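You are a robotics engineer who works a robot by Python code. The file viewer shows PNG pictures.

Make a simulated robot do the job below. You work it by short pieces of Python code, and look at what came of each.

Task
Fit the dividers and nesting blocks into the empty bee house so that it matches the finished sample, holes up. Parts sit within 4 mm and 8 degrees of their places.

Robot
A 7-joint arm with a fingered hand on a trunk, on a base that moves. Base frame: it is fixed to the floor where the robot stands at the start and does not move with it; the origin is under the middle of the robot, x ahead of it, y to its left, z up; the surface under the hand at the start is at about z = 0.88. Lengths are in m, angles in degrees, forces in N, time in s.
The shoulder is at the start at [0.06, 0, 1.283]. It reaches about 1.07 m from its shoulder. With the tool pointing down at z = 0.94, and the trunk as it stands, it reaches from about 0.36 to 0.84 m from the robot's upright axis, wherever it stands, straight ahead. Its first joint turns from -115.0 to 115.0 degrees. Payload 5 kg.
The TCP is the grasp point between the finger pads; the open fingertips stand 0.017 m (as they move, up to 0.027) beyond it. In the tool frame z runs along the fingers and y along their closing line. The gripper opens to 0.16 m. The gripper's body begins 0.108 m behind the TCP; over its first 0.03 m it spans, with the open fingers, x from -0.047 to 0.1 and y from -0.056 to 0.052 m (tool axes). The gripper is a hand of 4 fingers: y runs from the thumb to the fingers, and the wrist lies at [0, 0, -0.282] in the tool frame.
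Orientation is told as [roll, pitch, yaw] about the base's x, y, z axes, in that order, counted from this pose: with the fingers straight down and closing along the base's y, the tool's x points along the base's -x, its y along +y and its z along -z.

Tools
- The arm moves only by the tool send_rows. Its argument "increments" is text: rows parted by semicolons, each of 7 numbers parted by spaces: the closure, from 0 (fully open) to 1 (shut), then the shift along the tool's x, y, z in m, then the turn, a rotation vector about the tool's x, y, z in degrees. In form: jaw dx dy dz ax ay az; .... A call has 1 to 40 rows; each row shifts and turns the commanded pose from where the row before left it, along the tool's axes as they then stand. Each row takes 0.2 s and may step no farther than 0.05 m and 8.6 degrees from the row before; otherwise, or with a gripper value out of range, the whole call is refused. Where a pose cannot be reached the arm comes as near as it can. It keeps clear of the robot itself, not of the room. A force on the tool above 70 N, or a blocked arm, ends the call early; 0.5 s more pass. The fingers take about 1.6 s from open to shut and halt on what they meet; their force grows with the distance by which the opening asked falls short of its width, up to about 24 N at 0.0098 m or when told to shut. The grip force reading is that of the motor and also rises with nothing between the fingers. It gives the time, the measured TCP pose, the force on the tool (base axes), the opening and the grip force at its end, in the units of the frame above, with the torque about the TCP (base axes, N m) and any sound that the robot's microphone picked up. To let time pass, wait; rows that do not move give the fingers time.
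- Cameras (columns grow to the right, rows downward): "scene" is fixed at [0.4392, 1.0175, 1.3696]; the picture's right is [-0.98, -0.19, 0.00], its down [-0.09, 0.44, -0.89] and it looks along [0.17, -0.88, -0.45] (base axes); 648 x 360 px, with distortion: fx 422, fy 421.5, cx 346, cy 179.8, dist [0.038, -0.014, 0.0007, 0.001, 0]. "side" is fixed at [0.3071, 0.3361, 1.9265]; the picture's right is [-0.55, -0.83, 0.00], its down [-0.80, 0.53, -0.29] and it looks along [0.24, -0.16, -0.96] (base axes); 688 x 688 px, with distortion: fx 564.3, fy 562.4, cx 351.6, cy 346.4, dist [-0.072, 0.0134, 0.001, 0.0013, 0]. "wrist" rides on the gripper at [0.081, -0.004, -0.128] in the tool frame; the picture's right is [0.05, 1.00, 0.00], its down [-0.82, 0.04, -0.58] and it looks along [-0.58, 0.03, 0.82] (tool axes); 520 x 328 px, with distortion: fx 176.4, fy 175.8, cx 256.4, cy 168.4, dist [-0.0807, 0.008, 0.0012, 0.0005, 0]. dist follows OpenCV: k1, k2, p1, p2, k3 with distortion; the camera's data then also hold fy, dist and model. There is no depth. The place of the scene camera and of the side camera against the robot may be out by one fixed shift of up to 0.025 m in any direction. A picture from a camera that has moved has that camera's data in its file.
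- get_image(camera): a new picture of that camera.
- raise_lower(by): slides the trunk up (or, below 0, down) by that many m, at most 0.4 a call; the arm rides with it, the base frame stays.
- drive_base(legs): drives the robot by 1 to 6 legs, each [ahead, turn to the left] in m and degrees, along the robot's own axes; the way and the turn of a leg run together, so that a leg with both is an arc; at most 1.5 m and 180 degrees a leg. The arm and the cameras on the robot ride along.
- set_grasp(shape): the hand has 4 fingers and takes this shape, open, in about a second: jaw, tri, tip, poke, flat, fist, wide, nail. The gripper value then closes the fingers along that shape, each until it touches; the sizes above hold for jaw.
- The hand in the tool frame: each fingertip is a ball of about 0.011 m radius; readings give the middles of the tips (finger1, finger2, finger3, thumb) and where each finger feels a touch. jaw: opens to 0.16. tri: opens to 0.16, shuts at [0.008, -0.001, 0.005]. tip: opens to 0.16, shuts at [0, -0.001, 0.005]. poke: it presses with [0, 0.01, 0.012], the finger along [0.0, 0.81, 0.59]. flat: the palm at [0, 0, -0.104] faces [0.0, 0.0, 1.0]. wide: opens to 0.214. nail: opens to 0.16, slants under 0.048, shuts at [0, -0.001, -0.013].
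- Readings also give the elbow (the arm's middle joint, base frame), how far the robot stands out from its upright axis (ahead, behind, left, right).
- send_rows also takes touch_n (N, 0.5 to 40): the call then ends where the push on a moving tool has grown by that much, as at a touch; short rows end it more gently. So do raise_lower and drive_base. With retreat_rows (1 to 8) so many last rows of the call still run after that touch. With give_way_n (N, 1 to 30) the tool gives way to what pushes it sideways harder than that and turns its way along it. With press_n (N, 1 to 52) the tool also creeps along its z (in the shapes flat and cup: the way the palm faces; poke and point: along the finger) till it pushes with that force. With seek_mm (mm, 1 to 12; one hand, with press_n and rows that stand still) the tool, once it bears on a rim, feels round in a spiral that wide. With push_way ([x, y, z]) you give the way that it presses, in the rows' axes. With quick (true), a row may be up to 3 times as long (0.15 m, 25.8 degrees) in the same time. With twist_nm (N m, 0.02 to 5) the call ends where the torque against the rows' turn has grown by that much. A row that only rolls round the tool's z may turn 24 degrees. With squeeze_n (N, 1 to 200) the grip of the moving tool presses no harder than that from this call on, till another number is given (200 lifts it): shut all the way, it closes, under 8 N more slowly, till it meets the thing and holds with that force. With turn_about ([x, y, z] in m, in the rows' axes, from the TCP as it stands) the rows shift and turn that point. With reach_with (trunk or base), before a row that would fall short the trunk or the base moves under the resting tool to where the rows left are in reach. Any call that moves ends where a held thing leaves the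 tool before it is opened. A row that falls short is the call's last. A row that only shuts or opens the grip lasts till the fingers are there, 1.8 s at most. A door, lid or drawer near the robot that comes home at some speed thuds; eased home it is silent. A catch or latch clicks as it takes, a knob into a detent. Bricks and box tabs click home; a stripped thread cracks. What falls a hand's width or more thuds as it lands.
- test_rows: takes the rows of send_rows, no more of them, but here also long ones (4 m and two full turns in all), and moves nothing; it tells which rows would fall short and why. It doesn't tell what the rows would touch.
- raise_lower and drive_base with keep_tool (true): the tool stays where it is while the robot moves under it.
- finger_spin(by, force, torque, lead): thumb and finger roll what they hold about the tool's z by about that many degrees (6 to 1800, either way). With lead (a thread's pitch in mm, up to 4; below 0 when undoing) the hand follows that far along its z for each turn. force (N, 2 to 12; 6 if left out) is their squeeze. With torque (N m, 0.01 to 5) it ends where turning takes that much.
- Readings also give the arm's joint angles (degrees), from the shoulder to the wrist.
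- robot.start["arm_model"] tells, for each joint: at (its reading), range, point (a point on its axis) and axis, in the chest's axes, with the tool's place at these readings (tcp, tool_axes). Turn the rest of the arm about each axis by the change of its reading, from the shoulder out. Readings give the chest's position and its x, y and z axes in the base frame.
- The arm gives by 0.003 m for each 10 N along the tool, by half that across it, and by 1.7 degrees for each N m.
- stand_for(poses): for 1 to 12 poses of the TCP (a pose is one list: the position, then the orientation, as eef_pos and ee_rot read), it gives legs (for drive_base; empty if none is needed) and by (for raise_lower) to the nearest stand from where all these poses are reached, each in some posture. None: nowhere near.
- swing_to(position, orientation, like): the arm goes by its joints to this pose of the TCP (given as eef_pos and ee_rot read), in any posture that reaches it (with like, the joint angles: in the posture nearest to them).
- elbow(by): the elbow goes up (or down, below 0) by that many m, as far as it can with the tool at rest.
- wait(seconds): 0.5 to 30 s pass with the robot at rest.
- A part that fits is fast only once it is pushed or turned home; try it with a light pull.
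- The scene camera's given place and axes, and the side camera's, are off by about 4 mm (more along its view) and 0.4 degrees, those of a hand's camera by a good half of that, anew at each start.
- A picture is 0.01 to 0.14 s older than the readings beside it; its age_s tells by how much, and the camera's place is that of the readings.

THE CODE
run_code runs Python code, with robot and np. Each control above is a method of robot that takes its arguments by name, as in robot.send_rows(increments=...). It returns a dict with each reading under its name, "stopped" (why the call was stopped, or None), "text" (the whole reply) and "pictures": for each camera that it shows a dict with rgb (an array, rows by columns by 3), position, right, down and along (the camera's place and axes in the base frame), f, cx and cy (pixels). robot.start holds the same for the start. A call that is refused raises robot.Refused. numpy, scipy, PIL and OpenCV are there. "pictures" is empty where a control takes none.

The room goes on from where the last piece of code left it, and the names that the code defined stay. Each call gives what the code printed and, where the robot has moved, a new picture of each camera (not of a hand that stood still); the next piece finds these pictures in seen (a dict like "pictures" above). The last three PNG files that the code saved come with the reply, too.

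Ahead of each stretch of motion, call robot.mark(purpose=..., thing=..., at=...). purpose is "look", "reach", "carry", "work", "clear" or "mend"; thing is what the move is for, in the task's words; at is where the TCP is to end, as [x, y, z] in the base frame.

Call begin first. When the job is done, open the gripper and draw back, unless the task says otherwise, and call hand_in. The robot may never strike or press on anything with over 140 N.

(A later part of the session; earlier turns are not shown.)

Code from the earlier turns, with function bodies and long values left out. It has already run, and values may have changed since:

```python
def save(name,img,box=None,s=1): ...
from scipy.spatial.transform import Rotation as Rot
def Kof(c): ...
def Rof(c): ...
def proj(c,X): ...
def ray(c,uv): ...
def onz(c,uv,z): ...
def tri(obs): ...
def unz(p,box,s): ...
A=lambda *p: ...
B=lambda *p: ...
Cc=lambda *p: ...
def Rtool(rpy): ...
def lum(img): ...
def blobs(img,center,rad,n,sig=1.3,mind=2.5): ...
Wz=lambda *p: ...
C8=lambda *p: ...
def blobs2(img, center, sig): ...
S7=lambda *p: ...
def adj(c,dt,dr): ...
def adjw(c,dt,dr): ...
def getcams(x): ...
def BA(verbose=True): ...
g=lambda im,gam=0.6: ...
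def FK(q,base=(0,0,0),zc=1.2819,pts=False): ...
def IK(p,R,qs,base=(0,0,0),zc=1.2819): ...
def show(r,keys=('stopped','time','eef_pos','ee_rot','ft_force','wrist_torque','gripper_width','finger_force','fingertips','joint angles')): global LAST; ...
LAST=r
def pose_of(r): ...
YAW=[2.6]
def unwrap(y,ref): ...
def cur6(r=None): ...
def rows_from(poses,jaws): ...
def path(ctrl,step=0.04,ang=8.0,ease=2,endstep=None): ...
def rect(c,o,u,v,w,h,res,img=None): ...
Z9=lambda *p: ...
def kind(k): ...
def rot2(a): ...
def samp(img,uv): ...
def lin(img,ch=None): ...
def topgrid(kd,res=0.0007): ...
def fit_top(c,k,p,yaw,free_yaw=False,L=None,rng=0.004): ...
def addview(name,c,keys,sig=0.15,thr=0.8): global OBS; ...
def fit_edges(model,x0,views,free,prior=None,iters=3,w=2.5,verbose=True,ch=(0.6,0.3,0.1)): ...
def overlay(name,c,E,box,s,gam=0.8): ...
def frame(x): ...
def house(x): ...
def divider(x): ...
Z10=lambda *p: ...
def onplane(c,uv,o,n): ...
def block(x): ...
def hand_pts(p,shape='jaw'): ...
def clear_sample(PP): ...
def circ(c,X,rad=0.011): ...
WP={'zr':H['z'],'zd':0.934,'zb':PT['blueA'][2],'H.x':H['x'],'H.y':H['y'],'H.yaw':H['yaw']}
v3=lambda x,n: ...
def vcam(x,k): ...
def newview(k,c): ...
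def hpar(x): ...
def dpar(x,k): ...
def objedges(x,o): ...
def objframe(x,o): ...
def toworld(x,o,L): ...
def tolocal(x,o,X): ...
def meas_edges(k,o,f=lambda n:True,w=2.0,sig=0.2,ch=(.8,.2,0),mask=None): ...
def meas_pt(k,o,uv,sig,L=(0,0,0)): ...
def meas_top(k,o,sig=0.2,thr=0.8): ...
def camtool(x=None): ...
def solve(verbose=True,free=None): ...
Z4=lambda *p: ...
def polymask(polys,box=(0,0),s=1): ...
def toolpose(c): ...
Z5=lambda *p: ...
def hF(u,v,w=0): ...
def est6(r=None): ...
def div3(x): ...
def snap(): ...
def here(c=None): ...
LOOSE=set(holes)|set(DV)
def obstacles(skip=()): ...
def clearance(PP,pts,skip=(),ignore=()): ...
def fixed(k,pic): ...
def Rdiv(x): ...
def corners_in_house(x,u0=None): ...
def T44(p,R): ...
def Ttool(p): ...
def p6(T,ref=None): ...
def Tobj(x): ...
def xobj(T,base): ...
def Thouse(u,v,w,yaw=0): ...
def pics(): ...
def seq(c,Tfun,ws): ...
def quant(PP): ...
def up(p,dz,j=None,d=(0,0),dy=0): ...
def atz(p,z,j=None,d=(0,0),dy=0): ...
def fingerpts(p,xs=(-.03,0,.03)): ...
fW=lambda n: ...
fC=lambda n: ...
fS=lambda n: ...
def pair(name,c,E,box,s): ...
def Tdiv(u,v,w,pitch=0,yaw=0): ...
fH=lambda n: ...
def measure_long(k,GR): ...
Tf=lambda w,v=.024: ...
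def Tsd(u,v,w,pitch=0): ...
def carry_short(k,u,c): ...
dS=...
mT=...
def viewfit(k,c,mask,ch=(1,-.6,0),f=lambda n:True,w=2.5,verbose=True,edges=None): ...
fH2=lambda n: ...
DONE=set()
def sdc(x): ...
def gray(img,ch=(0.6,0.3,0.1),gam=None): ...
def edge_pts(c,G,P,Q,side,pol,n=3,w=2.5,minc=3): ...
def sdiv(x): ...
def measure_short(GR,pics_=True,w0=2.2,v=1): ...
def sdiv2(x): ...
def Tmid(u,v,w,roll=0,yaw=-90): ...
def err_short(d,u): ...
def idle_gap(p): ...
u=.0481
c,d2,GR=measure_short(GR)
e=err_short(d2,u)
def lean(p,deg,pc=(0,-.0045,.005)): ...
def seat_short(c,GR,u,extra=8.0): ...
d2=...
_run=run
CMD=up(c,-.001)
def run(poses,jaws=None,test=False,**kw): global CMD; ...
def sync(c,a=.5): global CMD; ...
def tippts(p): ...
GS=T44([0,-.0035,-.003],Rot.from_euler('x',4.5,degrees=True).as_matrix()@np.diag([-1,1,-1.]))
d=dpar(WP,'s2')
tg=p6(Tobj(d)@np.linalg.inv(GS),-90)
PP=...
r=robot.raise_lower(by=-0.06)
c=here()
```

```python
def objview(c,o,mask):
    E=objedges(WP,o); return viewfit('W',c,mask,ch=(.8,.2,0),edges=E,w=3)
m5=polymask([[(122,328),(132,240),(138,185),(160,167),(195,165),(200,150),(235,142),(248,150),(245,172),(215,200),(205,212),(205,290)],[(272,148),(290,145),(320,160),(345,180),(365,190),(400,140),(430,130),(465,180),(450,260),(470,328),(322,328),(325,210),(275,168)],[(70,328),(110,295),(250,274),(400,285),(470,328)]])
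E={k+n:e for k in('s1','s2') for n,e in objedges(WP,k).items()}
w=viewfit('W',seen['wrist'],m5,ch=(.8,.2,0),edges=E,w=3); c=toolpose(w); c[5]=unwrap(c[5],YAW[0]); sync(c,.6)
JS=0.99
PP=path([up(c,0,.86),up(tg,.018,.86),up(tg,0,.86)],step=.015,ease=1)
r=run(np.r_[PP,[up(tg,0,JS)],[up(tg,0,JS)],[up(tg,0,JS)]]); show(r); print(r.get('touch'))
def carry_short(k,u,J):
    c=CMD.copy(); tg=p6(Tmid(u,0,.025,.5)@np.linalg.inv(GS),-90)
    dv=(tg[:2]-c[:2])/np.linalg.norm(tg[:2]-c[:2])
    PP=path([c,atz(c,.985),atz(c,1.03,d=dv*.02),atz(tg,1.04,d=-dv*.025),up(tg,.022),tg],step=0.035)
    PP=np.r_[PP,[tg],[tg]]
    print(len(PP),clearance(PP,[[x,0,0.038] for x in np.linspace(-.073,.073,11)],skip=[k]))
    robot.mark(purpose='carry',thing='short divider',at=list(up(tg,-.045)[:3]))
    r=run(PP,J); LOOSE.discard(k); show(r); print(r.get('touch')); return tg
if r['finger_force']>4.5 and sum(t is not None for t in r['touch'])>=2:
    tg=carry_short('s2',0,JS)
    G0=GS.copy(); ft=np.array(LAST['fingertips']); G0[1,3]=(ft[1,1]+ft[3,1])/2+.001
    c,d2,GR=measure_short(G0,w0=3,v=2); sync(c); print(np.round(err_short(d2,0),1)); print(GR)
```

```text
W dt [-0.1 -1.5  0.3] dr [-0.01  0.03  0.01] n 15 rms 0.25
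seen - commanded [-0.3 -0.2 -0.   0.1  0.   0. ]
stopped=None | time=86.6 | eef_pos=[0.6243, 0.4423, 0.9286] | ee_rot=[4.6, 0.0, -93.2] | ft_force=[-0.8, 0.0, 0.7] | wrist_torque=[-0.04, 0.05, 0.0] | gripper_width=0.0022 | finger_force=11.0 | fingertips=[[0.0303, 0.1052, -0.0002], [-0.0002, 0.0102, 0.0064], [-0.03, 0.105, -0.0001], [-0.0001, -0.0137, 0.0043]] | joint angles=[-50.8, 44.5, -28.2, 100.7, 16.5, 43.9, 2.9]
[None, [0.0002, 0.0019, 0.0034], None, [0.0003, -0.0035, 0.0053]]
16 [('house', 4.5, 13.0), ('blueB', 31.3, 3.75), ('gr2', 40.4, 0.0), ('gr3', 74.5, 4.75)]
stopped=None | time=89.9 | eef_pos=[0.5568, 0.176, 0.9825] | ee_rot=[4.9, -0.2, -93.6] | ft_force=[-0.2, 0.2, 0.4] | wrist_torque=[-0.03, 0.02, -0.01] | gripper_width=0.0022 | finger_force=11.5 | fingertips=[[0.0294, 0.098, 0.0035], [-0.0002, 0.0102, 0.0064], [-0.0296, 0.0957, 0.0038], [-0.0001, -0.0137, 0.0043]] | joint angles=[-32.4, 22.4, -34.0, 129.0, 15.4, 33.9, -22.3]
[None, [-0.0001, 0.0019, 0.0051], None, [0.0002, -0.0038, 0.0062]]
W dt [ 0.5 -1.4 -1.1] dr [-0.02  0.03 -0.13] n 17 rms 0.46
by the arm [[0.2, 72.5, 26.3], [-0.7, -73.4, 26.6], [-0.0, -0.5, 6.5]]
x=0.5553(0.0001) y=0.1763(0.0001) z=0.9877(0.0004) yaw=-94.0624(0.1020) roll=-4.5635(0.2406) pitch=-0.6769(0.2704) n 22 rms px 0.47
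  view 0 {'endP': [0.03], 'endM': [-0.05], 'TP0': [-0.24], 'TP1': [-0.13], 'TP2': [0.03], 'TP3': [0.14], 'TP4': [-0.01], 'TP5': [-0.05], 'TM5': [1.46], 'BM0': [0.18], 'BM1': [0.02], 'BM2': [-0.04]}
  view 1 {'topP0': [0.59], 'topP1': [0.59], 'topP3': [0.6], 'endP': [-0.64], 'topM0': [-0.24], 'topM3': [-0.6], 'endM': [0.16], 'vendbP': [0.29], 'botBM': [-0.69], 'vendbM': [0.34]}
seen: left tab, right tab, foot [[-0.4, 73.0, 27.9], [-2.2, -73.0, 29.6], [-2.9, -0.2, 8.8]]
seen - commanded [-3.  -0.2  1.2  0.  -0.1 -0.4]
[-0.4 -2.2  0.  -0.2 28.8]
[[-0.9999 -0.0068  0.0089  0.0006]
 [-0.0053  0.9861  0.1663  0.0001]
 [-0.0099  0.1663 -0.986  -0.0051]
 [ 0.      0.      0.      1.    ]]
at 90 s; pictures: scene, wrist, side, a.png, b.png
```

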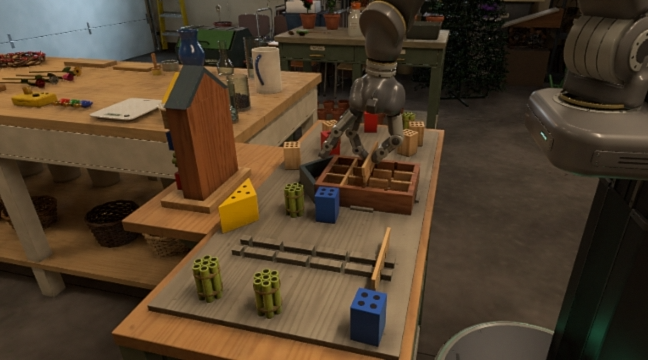

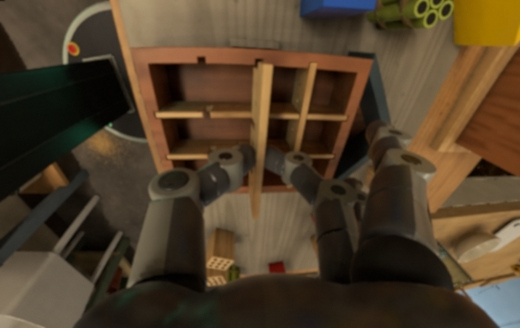

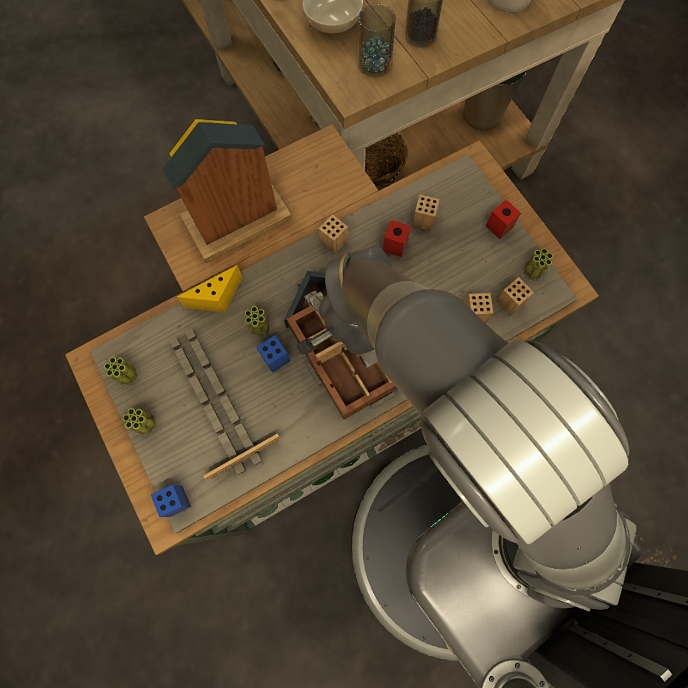

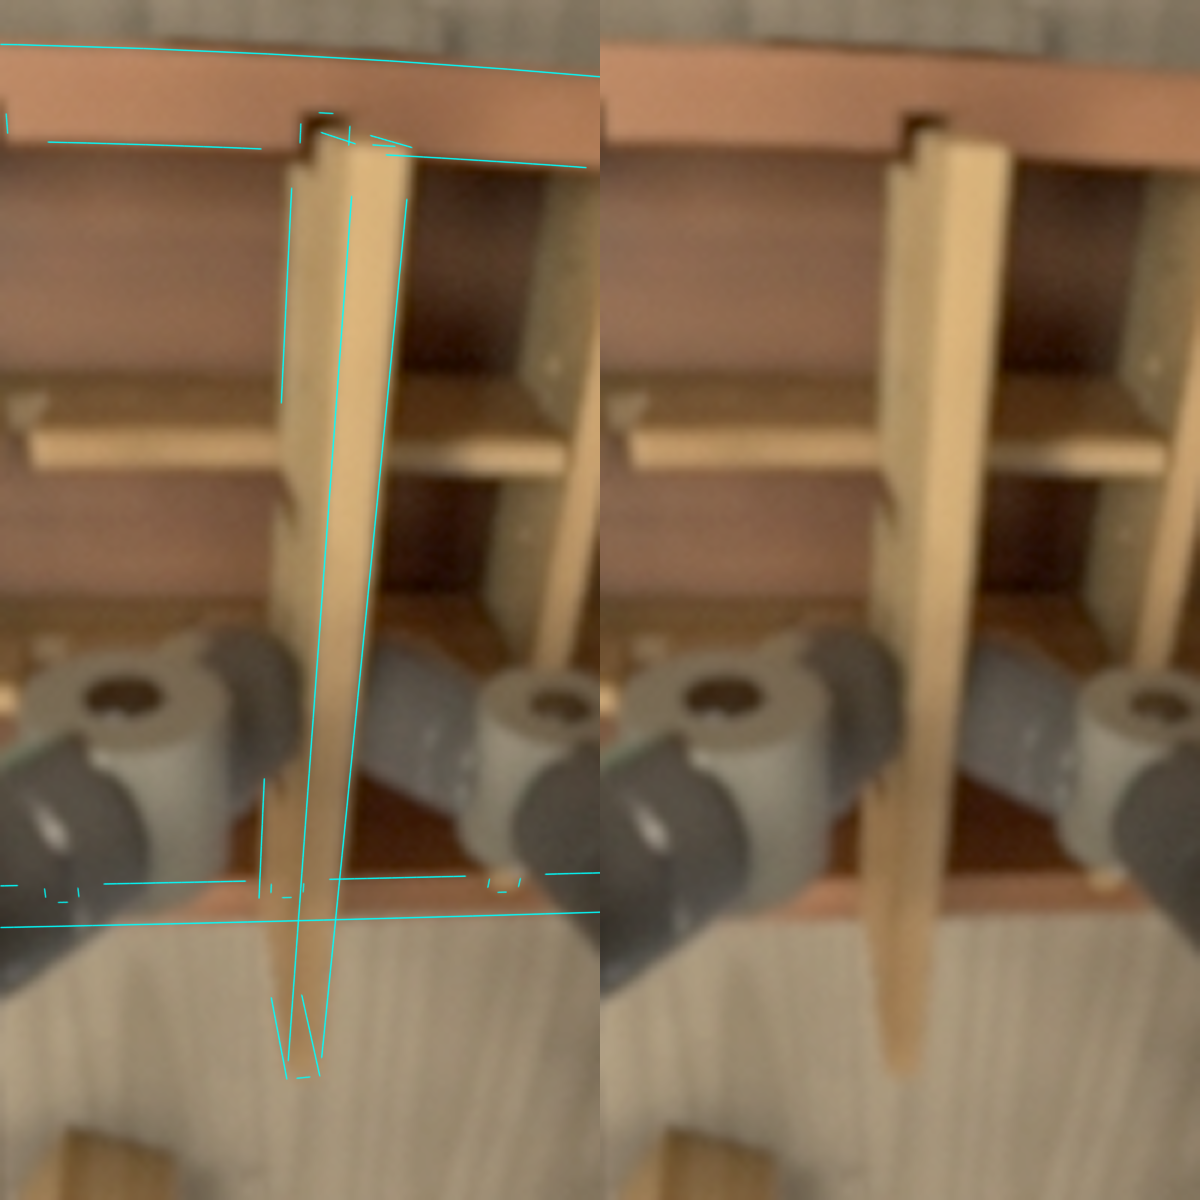

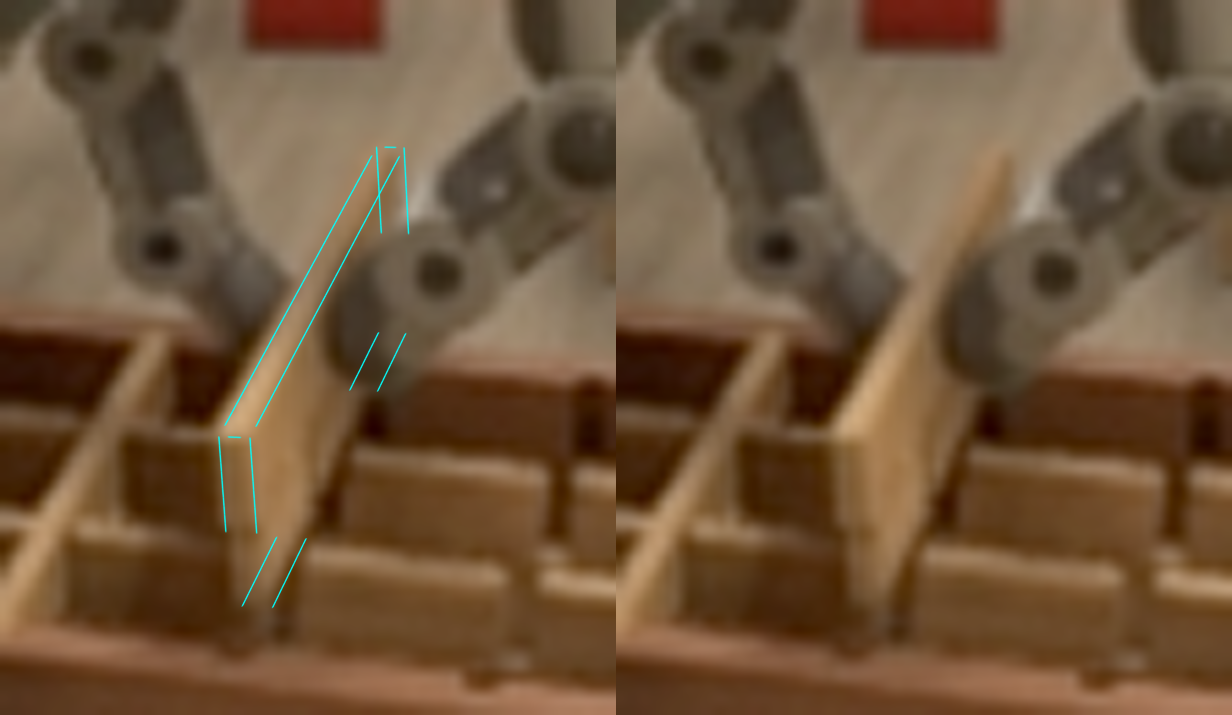

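```python
mTd=mT|polymask([[(246,55),(278,55),(264,222),(244,222)]])
def lower_short(u,J,GR,c,lean0=1.0):
    tg=p6(Tmid(u,0,.0225,lean0)@np.linalg.inv(GR))
    r=run(np.array([c,(c+tg)/2,tg,tg,tg]),J); c,d2,GR=measure_short(GR,False); sync(c); e=err_short(d2,u); print('A',np.round(e,1))
    if abs(e[3])>1.6 or max(abs(e[0]),abs(e[1]))>2 or e[4]<21: return c,d2,GR,False
    w0=e[4]/1000
    PP=np.array([c]+[p6(Tmid(u,0,w,lean0)@np.linalg.inv(GR)) for w in(w0-.0005,.0213,.0203,.019,.017,.013,.009,.005,.0025,.0025)])
    r=run(PP,J,touch_n=2.5); show(r,('stopped','ft_force','joint angles')); c,d2,GR=measure_short(GR); sync(c); e=err_short(d2,u); print('B',np.round(e,1))
    return c,d2,GR,(not r['stopped']) and max(abs(e[0]),abs(e[1]),abs(e[2]))<0.75 and abs(d2['pitch'])<1 and 0.8<e[4]<4
def seat_short(c,GR,u,lean0=1.0):
    ws=np.r_[.001,.0002,-.0006,-.0016,-.003,-.0055,-.009,-.0125,-.0155,-.018,-.0197,-.0207,-.0217]
    base=lambda w,f: p6(Tmid(u,0,w,lean0*(1-.6*f))@np.linalg.inv(GR))
    ft=np.array(LAST['fingertips']); pc=(ft[1]+ft[3])/2
    extra=next(e for e in np.arange(0,14,.5) if idle_gap(lean(base(-.0205,1),e,pc))>1.5)
    PP=[c]+[lean(base(w,f),extra*f,pc) for w in ws for f in [np.clip((-w-.004)/.016,0,1)]]
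    print('extra lean',extra,'gaps',[round(idle_gap(p),1) for p in PP[::3]]); return np.array(PP)
c,d2,GR=measure_short(GR,False,v=2)
u=.0001
c,d2,GR,ok=lower_short(u,JS,GR,c)
if ok:
    r=run(seat_short(c,GR,u),JS,touch_n=5); show(r); c=here(); print(sdc(xobj(Ttool(c)@GR,dS)))
    save('c.png',g(snap()['rgb'],.7),(100,20,420,250),4)
```

```text
W dt [ 0.6 -1.4 -1.1] dr [-0.02  0.03 -0.16] n 17 rms 0.47
by the arm [[-0.4, 73.0, 27.8], [-2.3, -73.0, 29.5], [-2.9, -0.2, 8.7]]
x=0.5552(0.0001) y=0.1764(0.0001) z=0.9879(0.0004) yaw=-94.1500(0.1065) roll=-4.5323(0.2466) pitch=-0.8661(0.2699) n 22 rms px 0.45
  view 0 {'endP': [0.03], 'endM': [-0.05], 'TP0': [-0.24], 'TP1': [-0.14], 'TP2': [0.05], 'TP3': [0.15], 'TP4': [-0.01], 'TP5': [-0.11], 'TM5': [1.36], 'BM0': [0.15], 'BM1': [0.05], 'BM2': [-0.09]}
  view 1 {'topP0': [0.55], 'topP1': [0.55], 'topP3': [0.54], 'endP': [-0.76], 'topM0': [-0.25], 'topM3': [-0.59], 'endM': [0.16], 'vendbP': [0.26], 'botBM': [-0.7], 'vendbM': [0.31]}
seen: left tab, right tab, foot [[-0.4, 73.0, 27.9], [-2.4, -73.0, 30.1], [-3.0, -0.3, 9.0]]
by the arm [[0.9, 73.1, 22.2], [1.5, -72.9, 22.4], [1.5, 0.1, 2.3]]
x=0.5562(0.0001) y=0.1761(0.0001) z=0.9807(0.0003) yaw=-92.9525(0.0981) roll=0.7883(0.2151) pitch=0.2928(0.2020) n 22 rms px 0.24
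seen: left tab, right tab, foot [[1.0, 73.2, 22.1], [2.0, -72.8, 21.3], [1.7, 0.3, 1.7]]
seen - commanded [-0.3 -0.1  0.3 -0.2 -0.1  0. ]
A [ 0.9  1.9  0.2  0.3 21.7]
stopped=None | ft_force=[0.3, -0.7, 0.3] | joint angles=[-25.2, 22.8, -25.8, 134.0, 27.6, 19.4, -27.6]
by the arm [[2.2, 73.3, 1.3], [2.0, -72.7, 0.2], [2.5, 0.4, -19.3]]
x=0.5567(0.0001) y=0.1760(0.0001) z=0.9598(0.0003) yaw=-93.3328(0.1114) roll=1.4477(0.2339) pitch=0.3941(0.2129) n 21 rms px 0.26
seen: left tab, right tab, foot [[2.2, 73.1, 1.3], [2.2, -72.9, 0.3], [2.7, 0.3, -19.2]]
seen - commanded [ 1.8 -0.  -1.6  0.2  0.4 -0.1]
B [2.1 2.1 0.1 0.3 0.8]
at 93 s; pictures: scene, wrist, side, a.png, b.png
```

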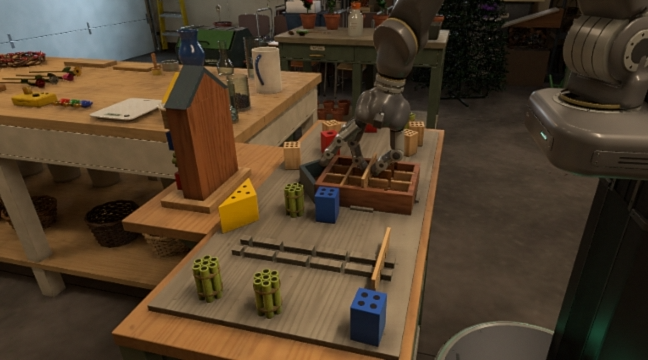

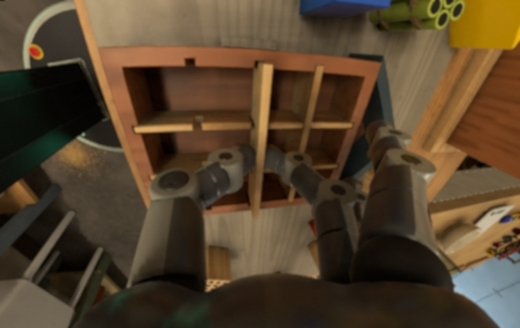

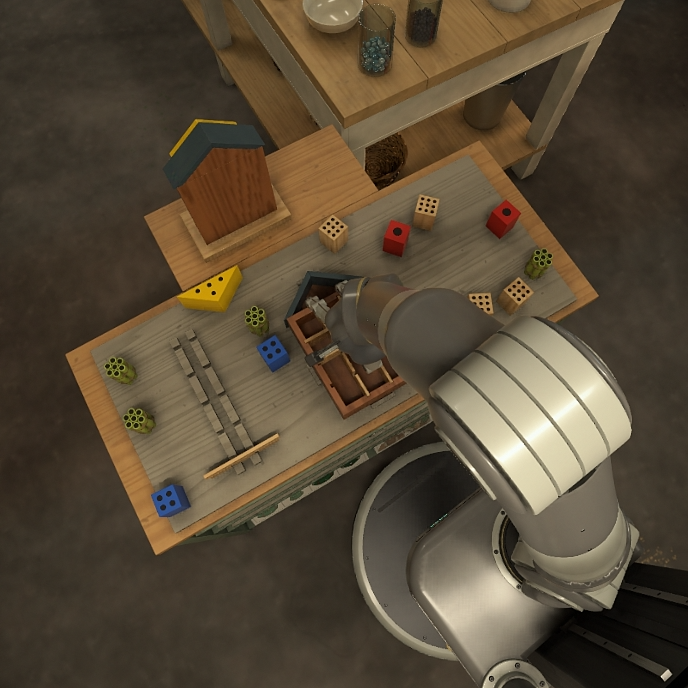

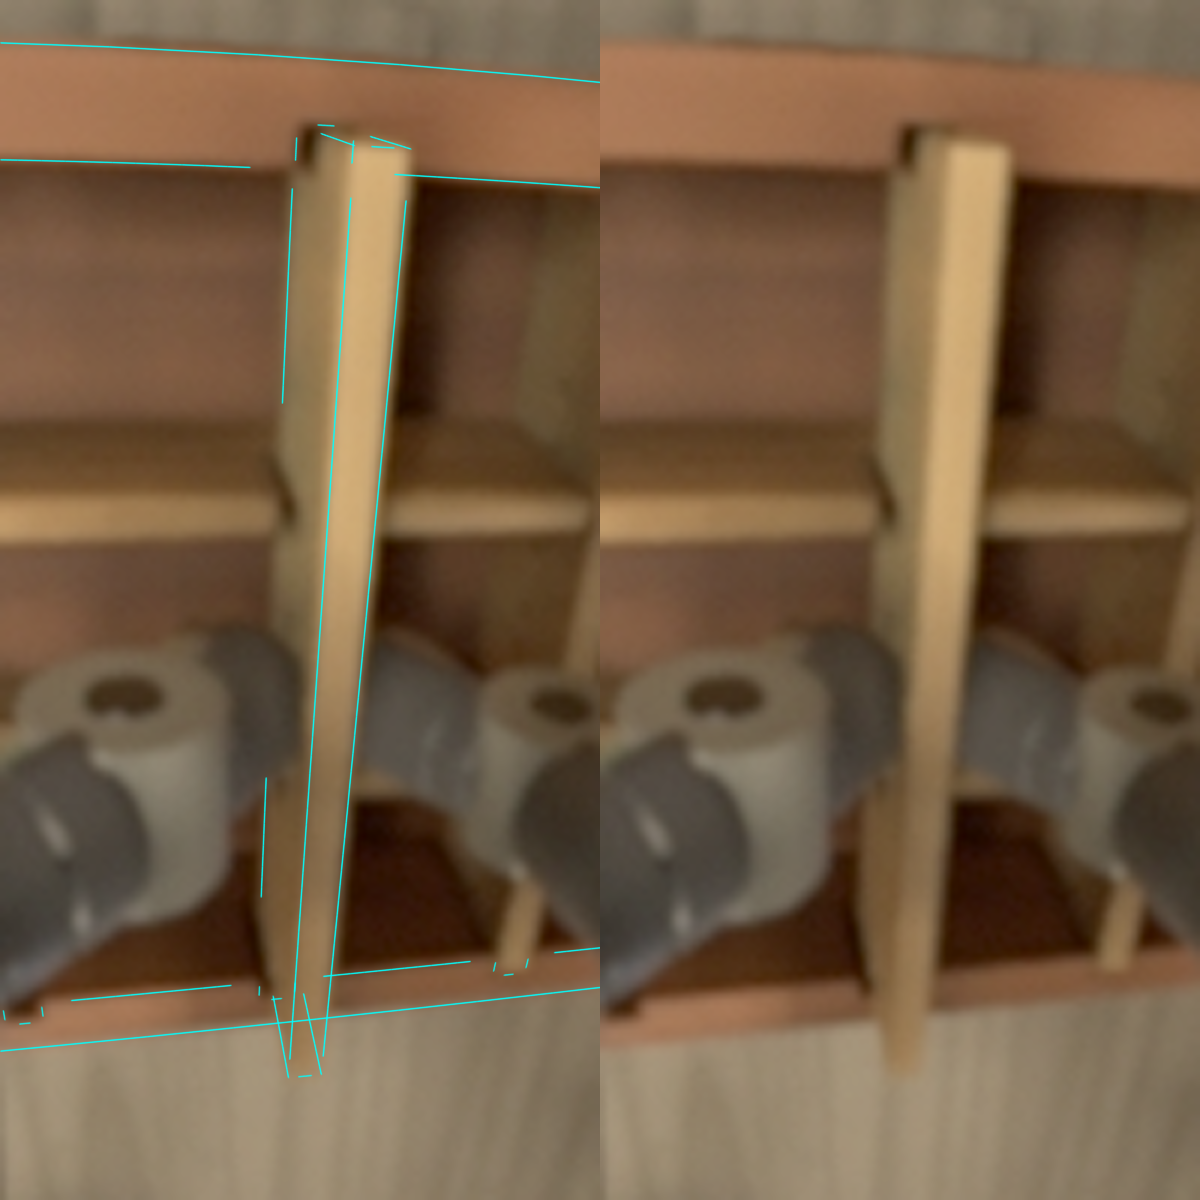

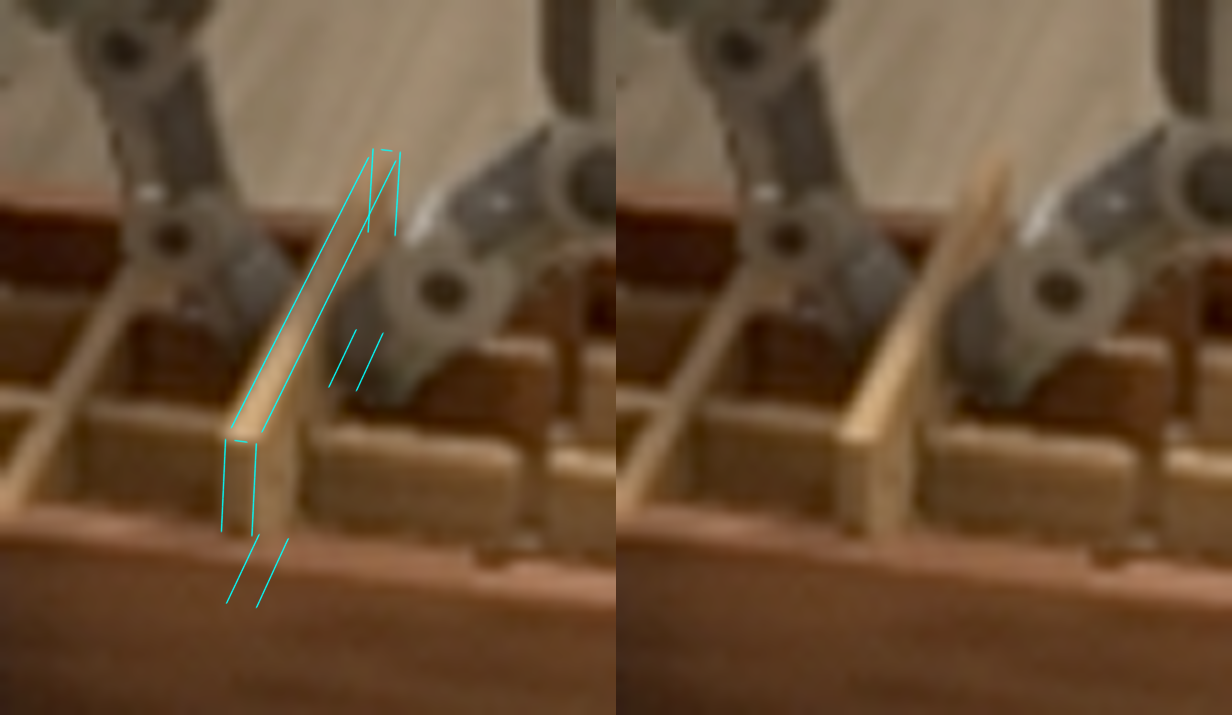

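```python
def align_short(u,J,GR,c,lean0=1.0,n=3):
    for i in range(n):
        tg=p6(Tmid(u,0,.0015,lean0)@np.linalg.inv(GR))
        r=run(np.array([c,tg,tg,tg]),J); c,d2,GR=measure_short(GR); sync(c); e=err_short(d2,u); print('C',np.round(e,1))
        if max(abs(e[0]),abs(e[1]),abs(e[2]))<0.7 and abs(d2['pitch'])<1: return c,d2,GR,True
    return c,d2,GR,False
c,d2,GR,ok=align_short(u,JS,GR,c,n=2)
if ok:
    r=run(seat_short(c,GR,u),JS,touch_n=5); show(r); c=here(); print(sdc(xobj(Ttool(c)@GR,dS)))
    save('c.png',g(snap()['rgb'],.7),(100,20,420,250),4)
```

```text
by the arm [[-0.3, 73.2, 1.8], [-0.5, -72.8, 2.4], [-0.0, 0.1, -17.9]]
x=0.5543(0.0001) y=0.1765(0.0001) z=0.9609(0.0003) yaw=-93.3560(0.1059) roll=1.0759(0.2541) pitch=-0.2037(0.2157) n 21 rms px 0.29
seen: left tab, right tab, foot [[-0.3, 73.2, 1.6], [-0.3, -72.8, 2.2], [0.0, 0.2, -18.1]]
seen - commanded [ 0.4  0.3 -0.2  0.2 -0.  -0.1]
C [-0.4 -0.4  0.2  0.2  1.9]
extra lean 4.5 gaps [np.float64(18.2), np.float64(15.5), np.float64(11.2), np.float64(5.1), np.float64(1.7)]
stopped=None | time=96.5 | eef_pos=[0.5546, 0.1756, 0.9361] | ee_rot=[14.0, 0.2, -93.0] | ft_force=[1.5, 0.0, 0.9] | wrist_torque=[-0.03, 0.03, -0.02] | gripper_width=0.0023 | finger_force=11.2 | fingertips=[[0.03, 0.0974, 0.0036], [-0.0002, 0.0102, 0.0064], [-0.0296, 0.0957, 0.0038], [0.0, -0.0127, 0.0033]] | joint angles=[-17.0, 23.9, -16.1, 136.8, 35.9, 8.9, -30.9]
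[[1.7, 74.1, -19.8], [2.1, -71.9, -20.2], [3.5, 1.1, -39.9]]
at 97 s; pictures: scene, wrist, side, a.png, b.png, c.png
```

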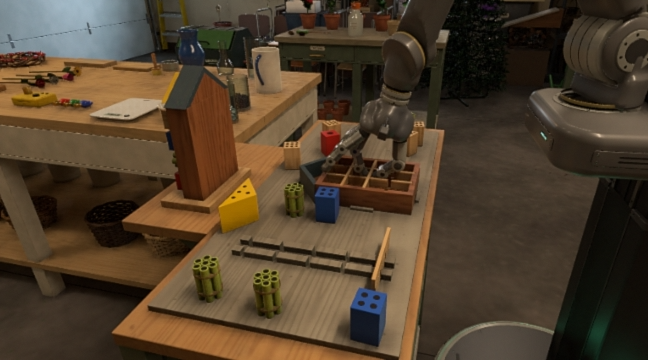

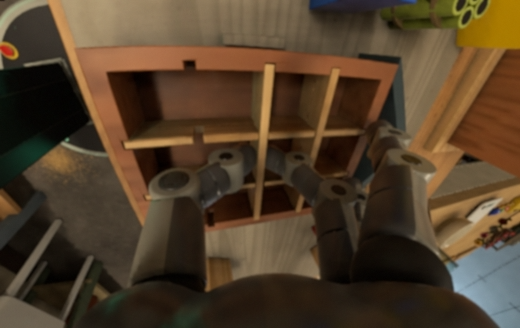

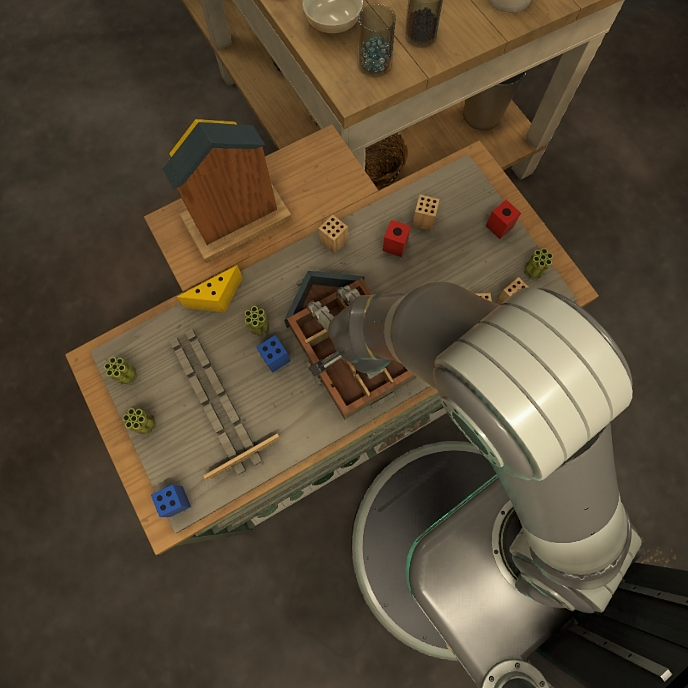

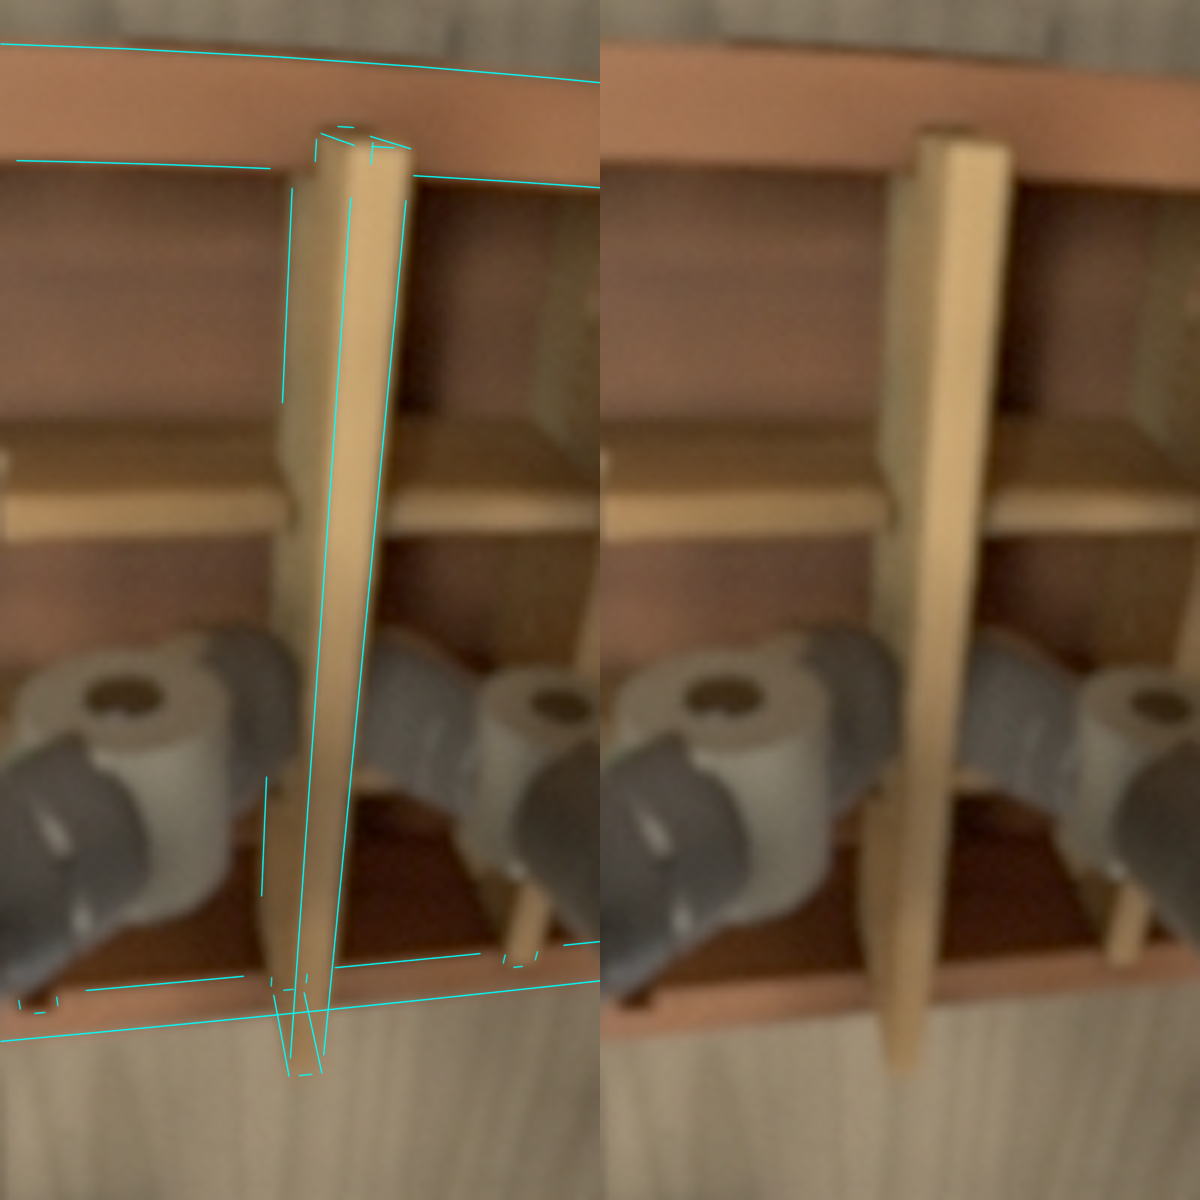

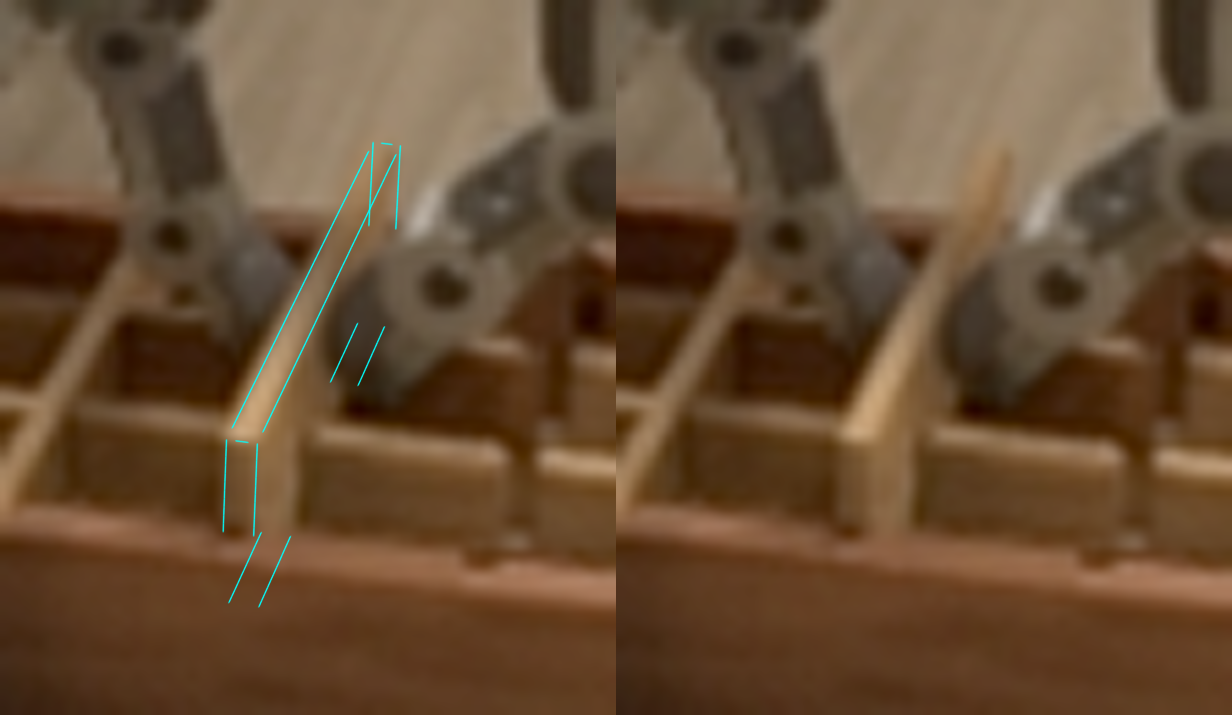

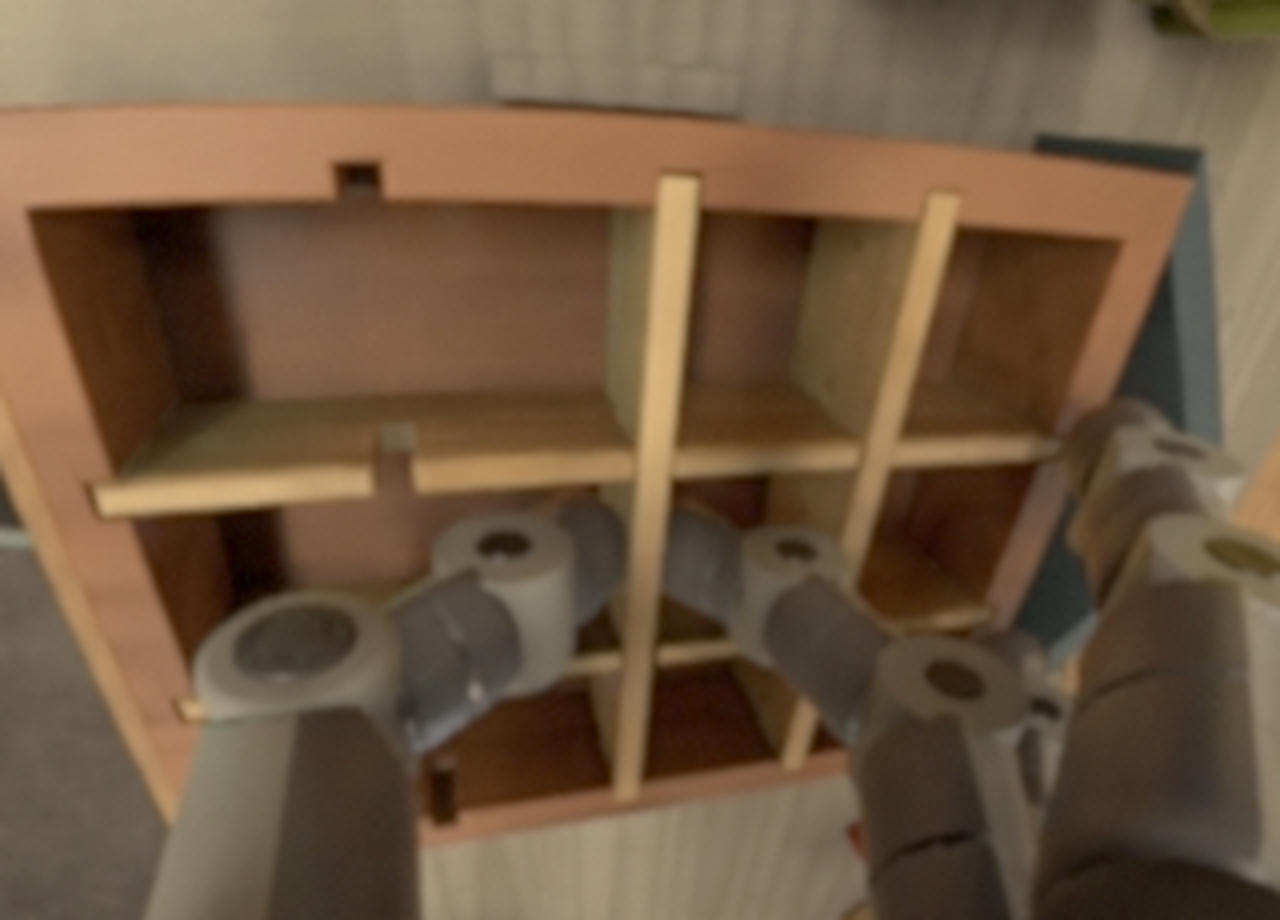

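```python
DONE.add(1)
GS=T44([0,-.0015,-.003],Rot.from_euler('x',5,degrees=True).as_matrix()@np.diag([-1,1,-1.]))
d=dpar(WP,'s1'); d['yaw']-=180
tg=p6(Tobj(d)@np.linalg.inv(GS),-90); c=CMD.copy()
PP=quant(path([up(c,0,.91),up(c,.035,.91),np.r_[c[0],c[1]+.03,1.03,9,0,c[5],.91],atz(tg,1.035,.86,(0,-.04)),up(tg,.04,.86),up(tg,0,.86)],step=.035))
print(len(PP),clearance(PP[3:-3],tippts,skip=['s1']),clearance(PP[-4:],tippts,skip=['s1']))
fin=p6(Tmid(-.048,0,-.013,0)@np.linalg.inv(GS),-90); fin[3]=11
t=run(np.r_[PP[:,:6],[up(tg,.1)],[up(fin,.1)],[fin]],.9,test=True)
if 'short' not in t['text']:
    robot.mark(purpose='clear',thing='short divider',at=list(up(c,.03)[:3]))
    r=run(np.array([up(c,0,JS),up(c,0,.91),up(c,0,.91)])); show(r,('stopped','gripper_width','ft_force'))
    robot.mark(purpose='reach',thing='last short divider',at=list(tg[:3]))
    r=run(np.r_[PP,[up(tg,0,JS)],[up(tg,0,JS)],[up(tg,0,JS)]]); show(r); print(r.get('touch')); print(here(),tg)
    if r['finger_force']>4.5 and sum(t is not None for t in r['touch'])>=2:
        u=-.0479; tg=carry_short('s1',u,JS)
        G0=GS.copy(); ft=np.array(LAST['fingertips']); G0[1,3]=(ft[1,1]+ft[3,1])/2+.001
        c,d2,GR=measure_short(G0,w0=3,v=2); sync(c,.3); print(np.round(err_short(d2,u),1)); print(GR)
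```

```text
15 [('house', 39.2, 0.0), ('blueB', 67.1, 6.5), ('gr3', 76.9, 1.5), ('gr2', 99.3, 8.0)] [('blueB', 70.6, 0.25), ('gr2', 76.1, 3.0), ('blueA', 107.7, 3.0), ('gr3', 115.3, 0.5)]
17 every row is in reach
fingertips at the last pose, as now bent (base frame): [[0.608, 0.203, 0.958], [0.52, 0.178, 0.94], [0.602, 0.143, 0.958], [0.497, 0.179, 0.937]]
stopped=None | gripper_width=0.0143 | ft_force=[0.8, -0.1, 0.3]
stopped=None | time=103.3 | eef_pos=[0.4964, 0.449, 0.9287] | ee_rot=[4.8, -0.2, -93.3] | ft_force=[-0.2, -0.3, 0.4] | wrist_torque=[-0.02, 0.02, 0.01] | gripper_width=0.0039 | finger_force=10.7 | fingertips=[[0.0295, 0.1026, 0.0006], [0.0002, 0.0108, 0.0055], [-0.0299, 0.1063, -0.0011], [0.0001, -0.0134, 0.0026]] | joint angles=[-61.4, 34.2, -26.5, 119.8, 16.0, 32.0, 15.9]
[None, [0.0006, 0.0034, 0.0042], None, [0.0004, -0.0031, 0.0036]]
[  0.4964   0.4493   0.9271   4.8142  -0.0757 -93.3313] [  0.4975   0.4499   0.9283   5.       0.     -93.3621]
16 [('house', 4.3, 13.0), ('blueA', 48.2, 0.0), ('blueB', 93.2, 11.75), ('gr2', 127.8, 0.0)]
stopped=None | time=106.6 | eef_pos=[0.5088, 0.179, 0.9813] | ee_rot=[5.5, -0.2, -93.2] | ft_force=[0.2, 0.7, -0.8] | wrist_torque=[-0.01, 0.01, 0.02] | gripper_width=0.0038 | finger_force=11.2 | fingertips=[[0.03, 0.0947, 0.0037], [0.0002, 0.0108, 0.0055], [-0.0296, 0.0952, 0.0056], [0.0001, -0.0134, 0.0026]] | joint angles=[-37.8, 17.8, -37.4, 137.2, 16.5, 28.7, -20.4]
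[None, [-0.0006, 0.0031, 0.0051], None, [-0.0003, -0.0035, 0.0041]]
W dt [ 0.4  0.5 -0. ] dr [ 0.01 -0.01 -0.01] n 6 rms 0.24
by the arm [[-46.8, 74.6, 24.2], [-46.7, -71.4, 24.8], [-46.6, 1.5, 4.5]]
x=0.5082(0.0001) y=0.1874(0.0001) z=0.9888(0.0003) yaw=-93.5457(0.0932) roll=0.0402(0.1993) pitch=-0.9955(0.2042) n 22 rms px 0.16
  view 0 {'endP': [0.08], 'endM': [-0.0], 'TP0': [-0.2], 'TP1': [-0.0], 'TP2': [0.04], 'TP3': [-0.01], 'TP4': [-0.16], 'TP5': [-0.31], 'TM5': [-0.12], 'BM0': [0.05], 'BM1': [0.05], 'BM2': [-0.09]}
  view 1 {'topP0': [0.22], 'topP1': [0.27], 'topP3': [0.32], 'endP': [-0.21], 'topM0': [-0.07], 'topM3': [-0.07], 'endM': [0.01], 'vendbP': [0.17], 'botBM': [-0.03], 'vendbM': [0.27]}
seen: left tab, right tab, foot [[-47.1, 81.2, 28.6], [-47.6, -64.8, 31.1], [-47.4, 7.8, 9.8]]
seen - commanded [ 0.   1.7 -0.6  0.  -0.2  0. ]
[ 0.8  0.3  8.2  7.8 29.8]
[[-0.9999 -0.0035  0.0132  0.0068]
 [-0.0023  0.9954  0.0955 -0.0002]
 [-0.0135  0.0954 -0.9953 -0.0084]
 [ 0.      0.      0.      1.    ]]
at 107 s; pictures: scene, wrist, side, a.png, b.png
```

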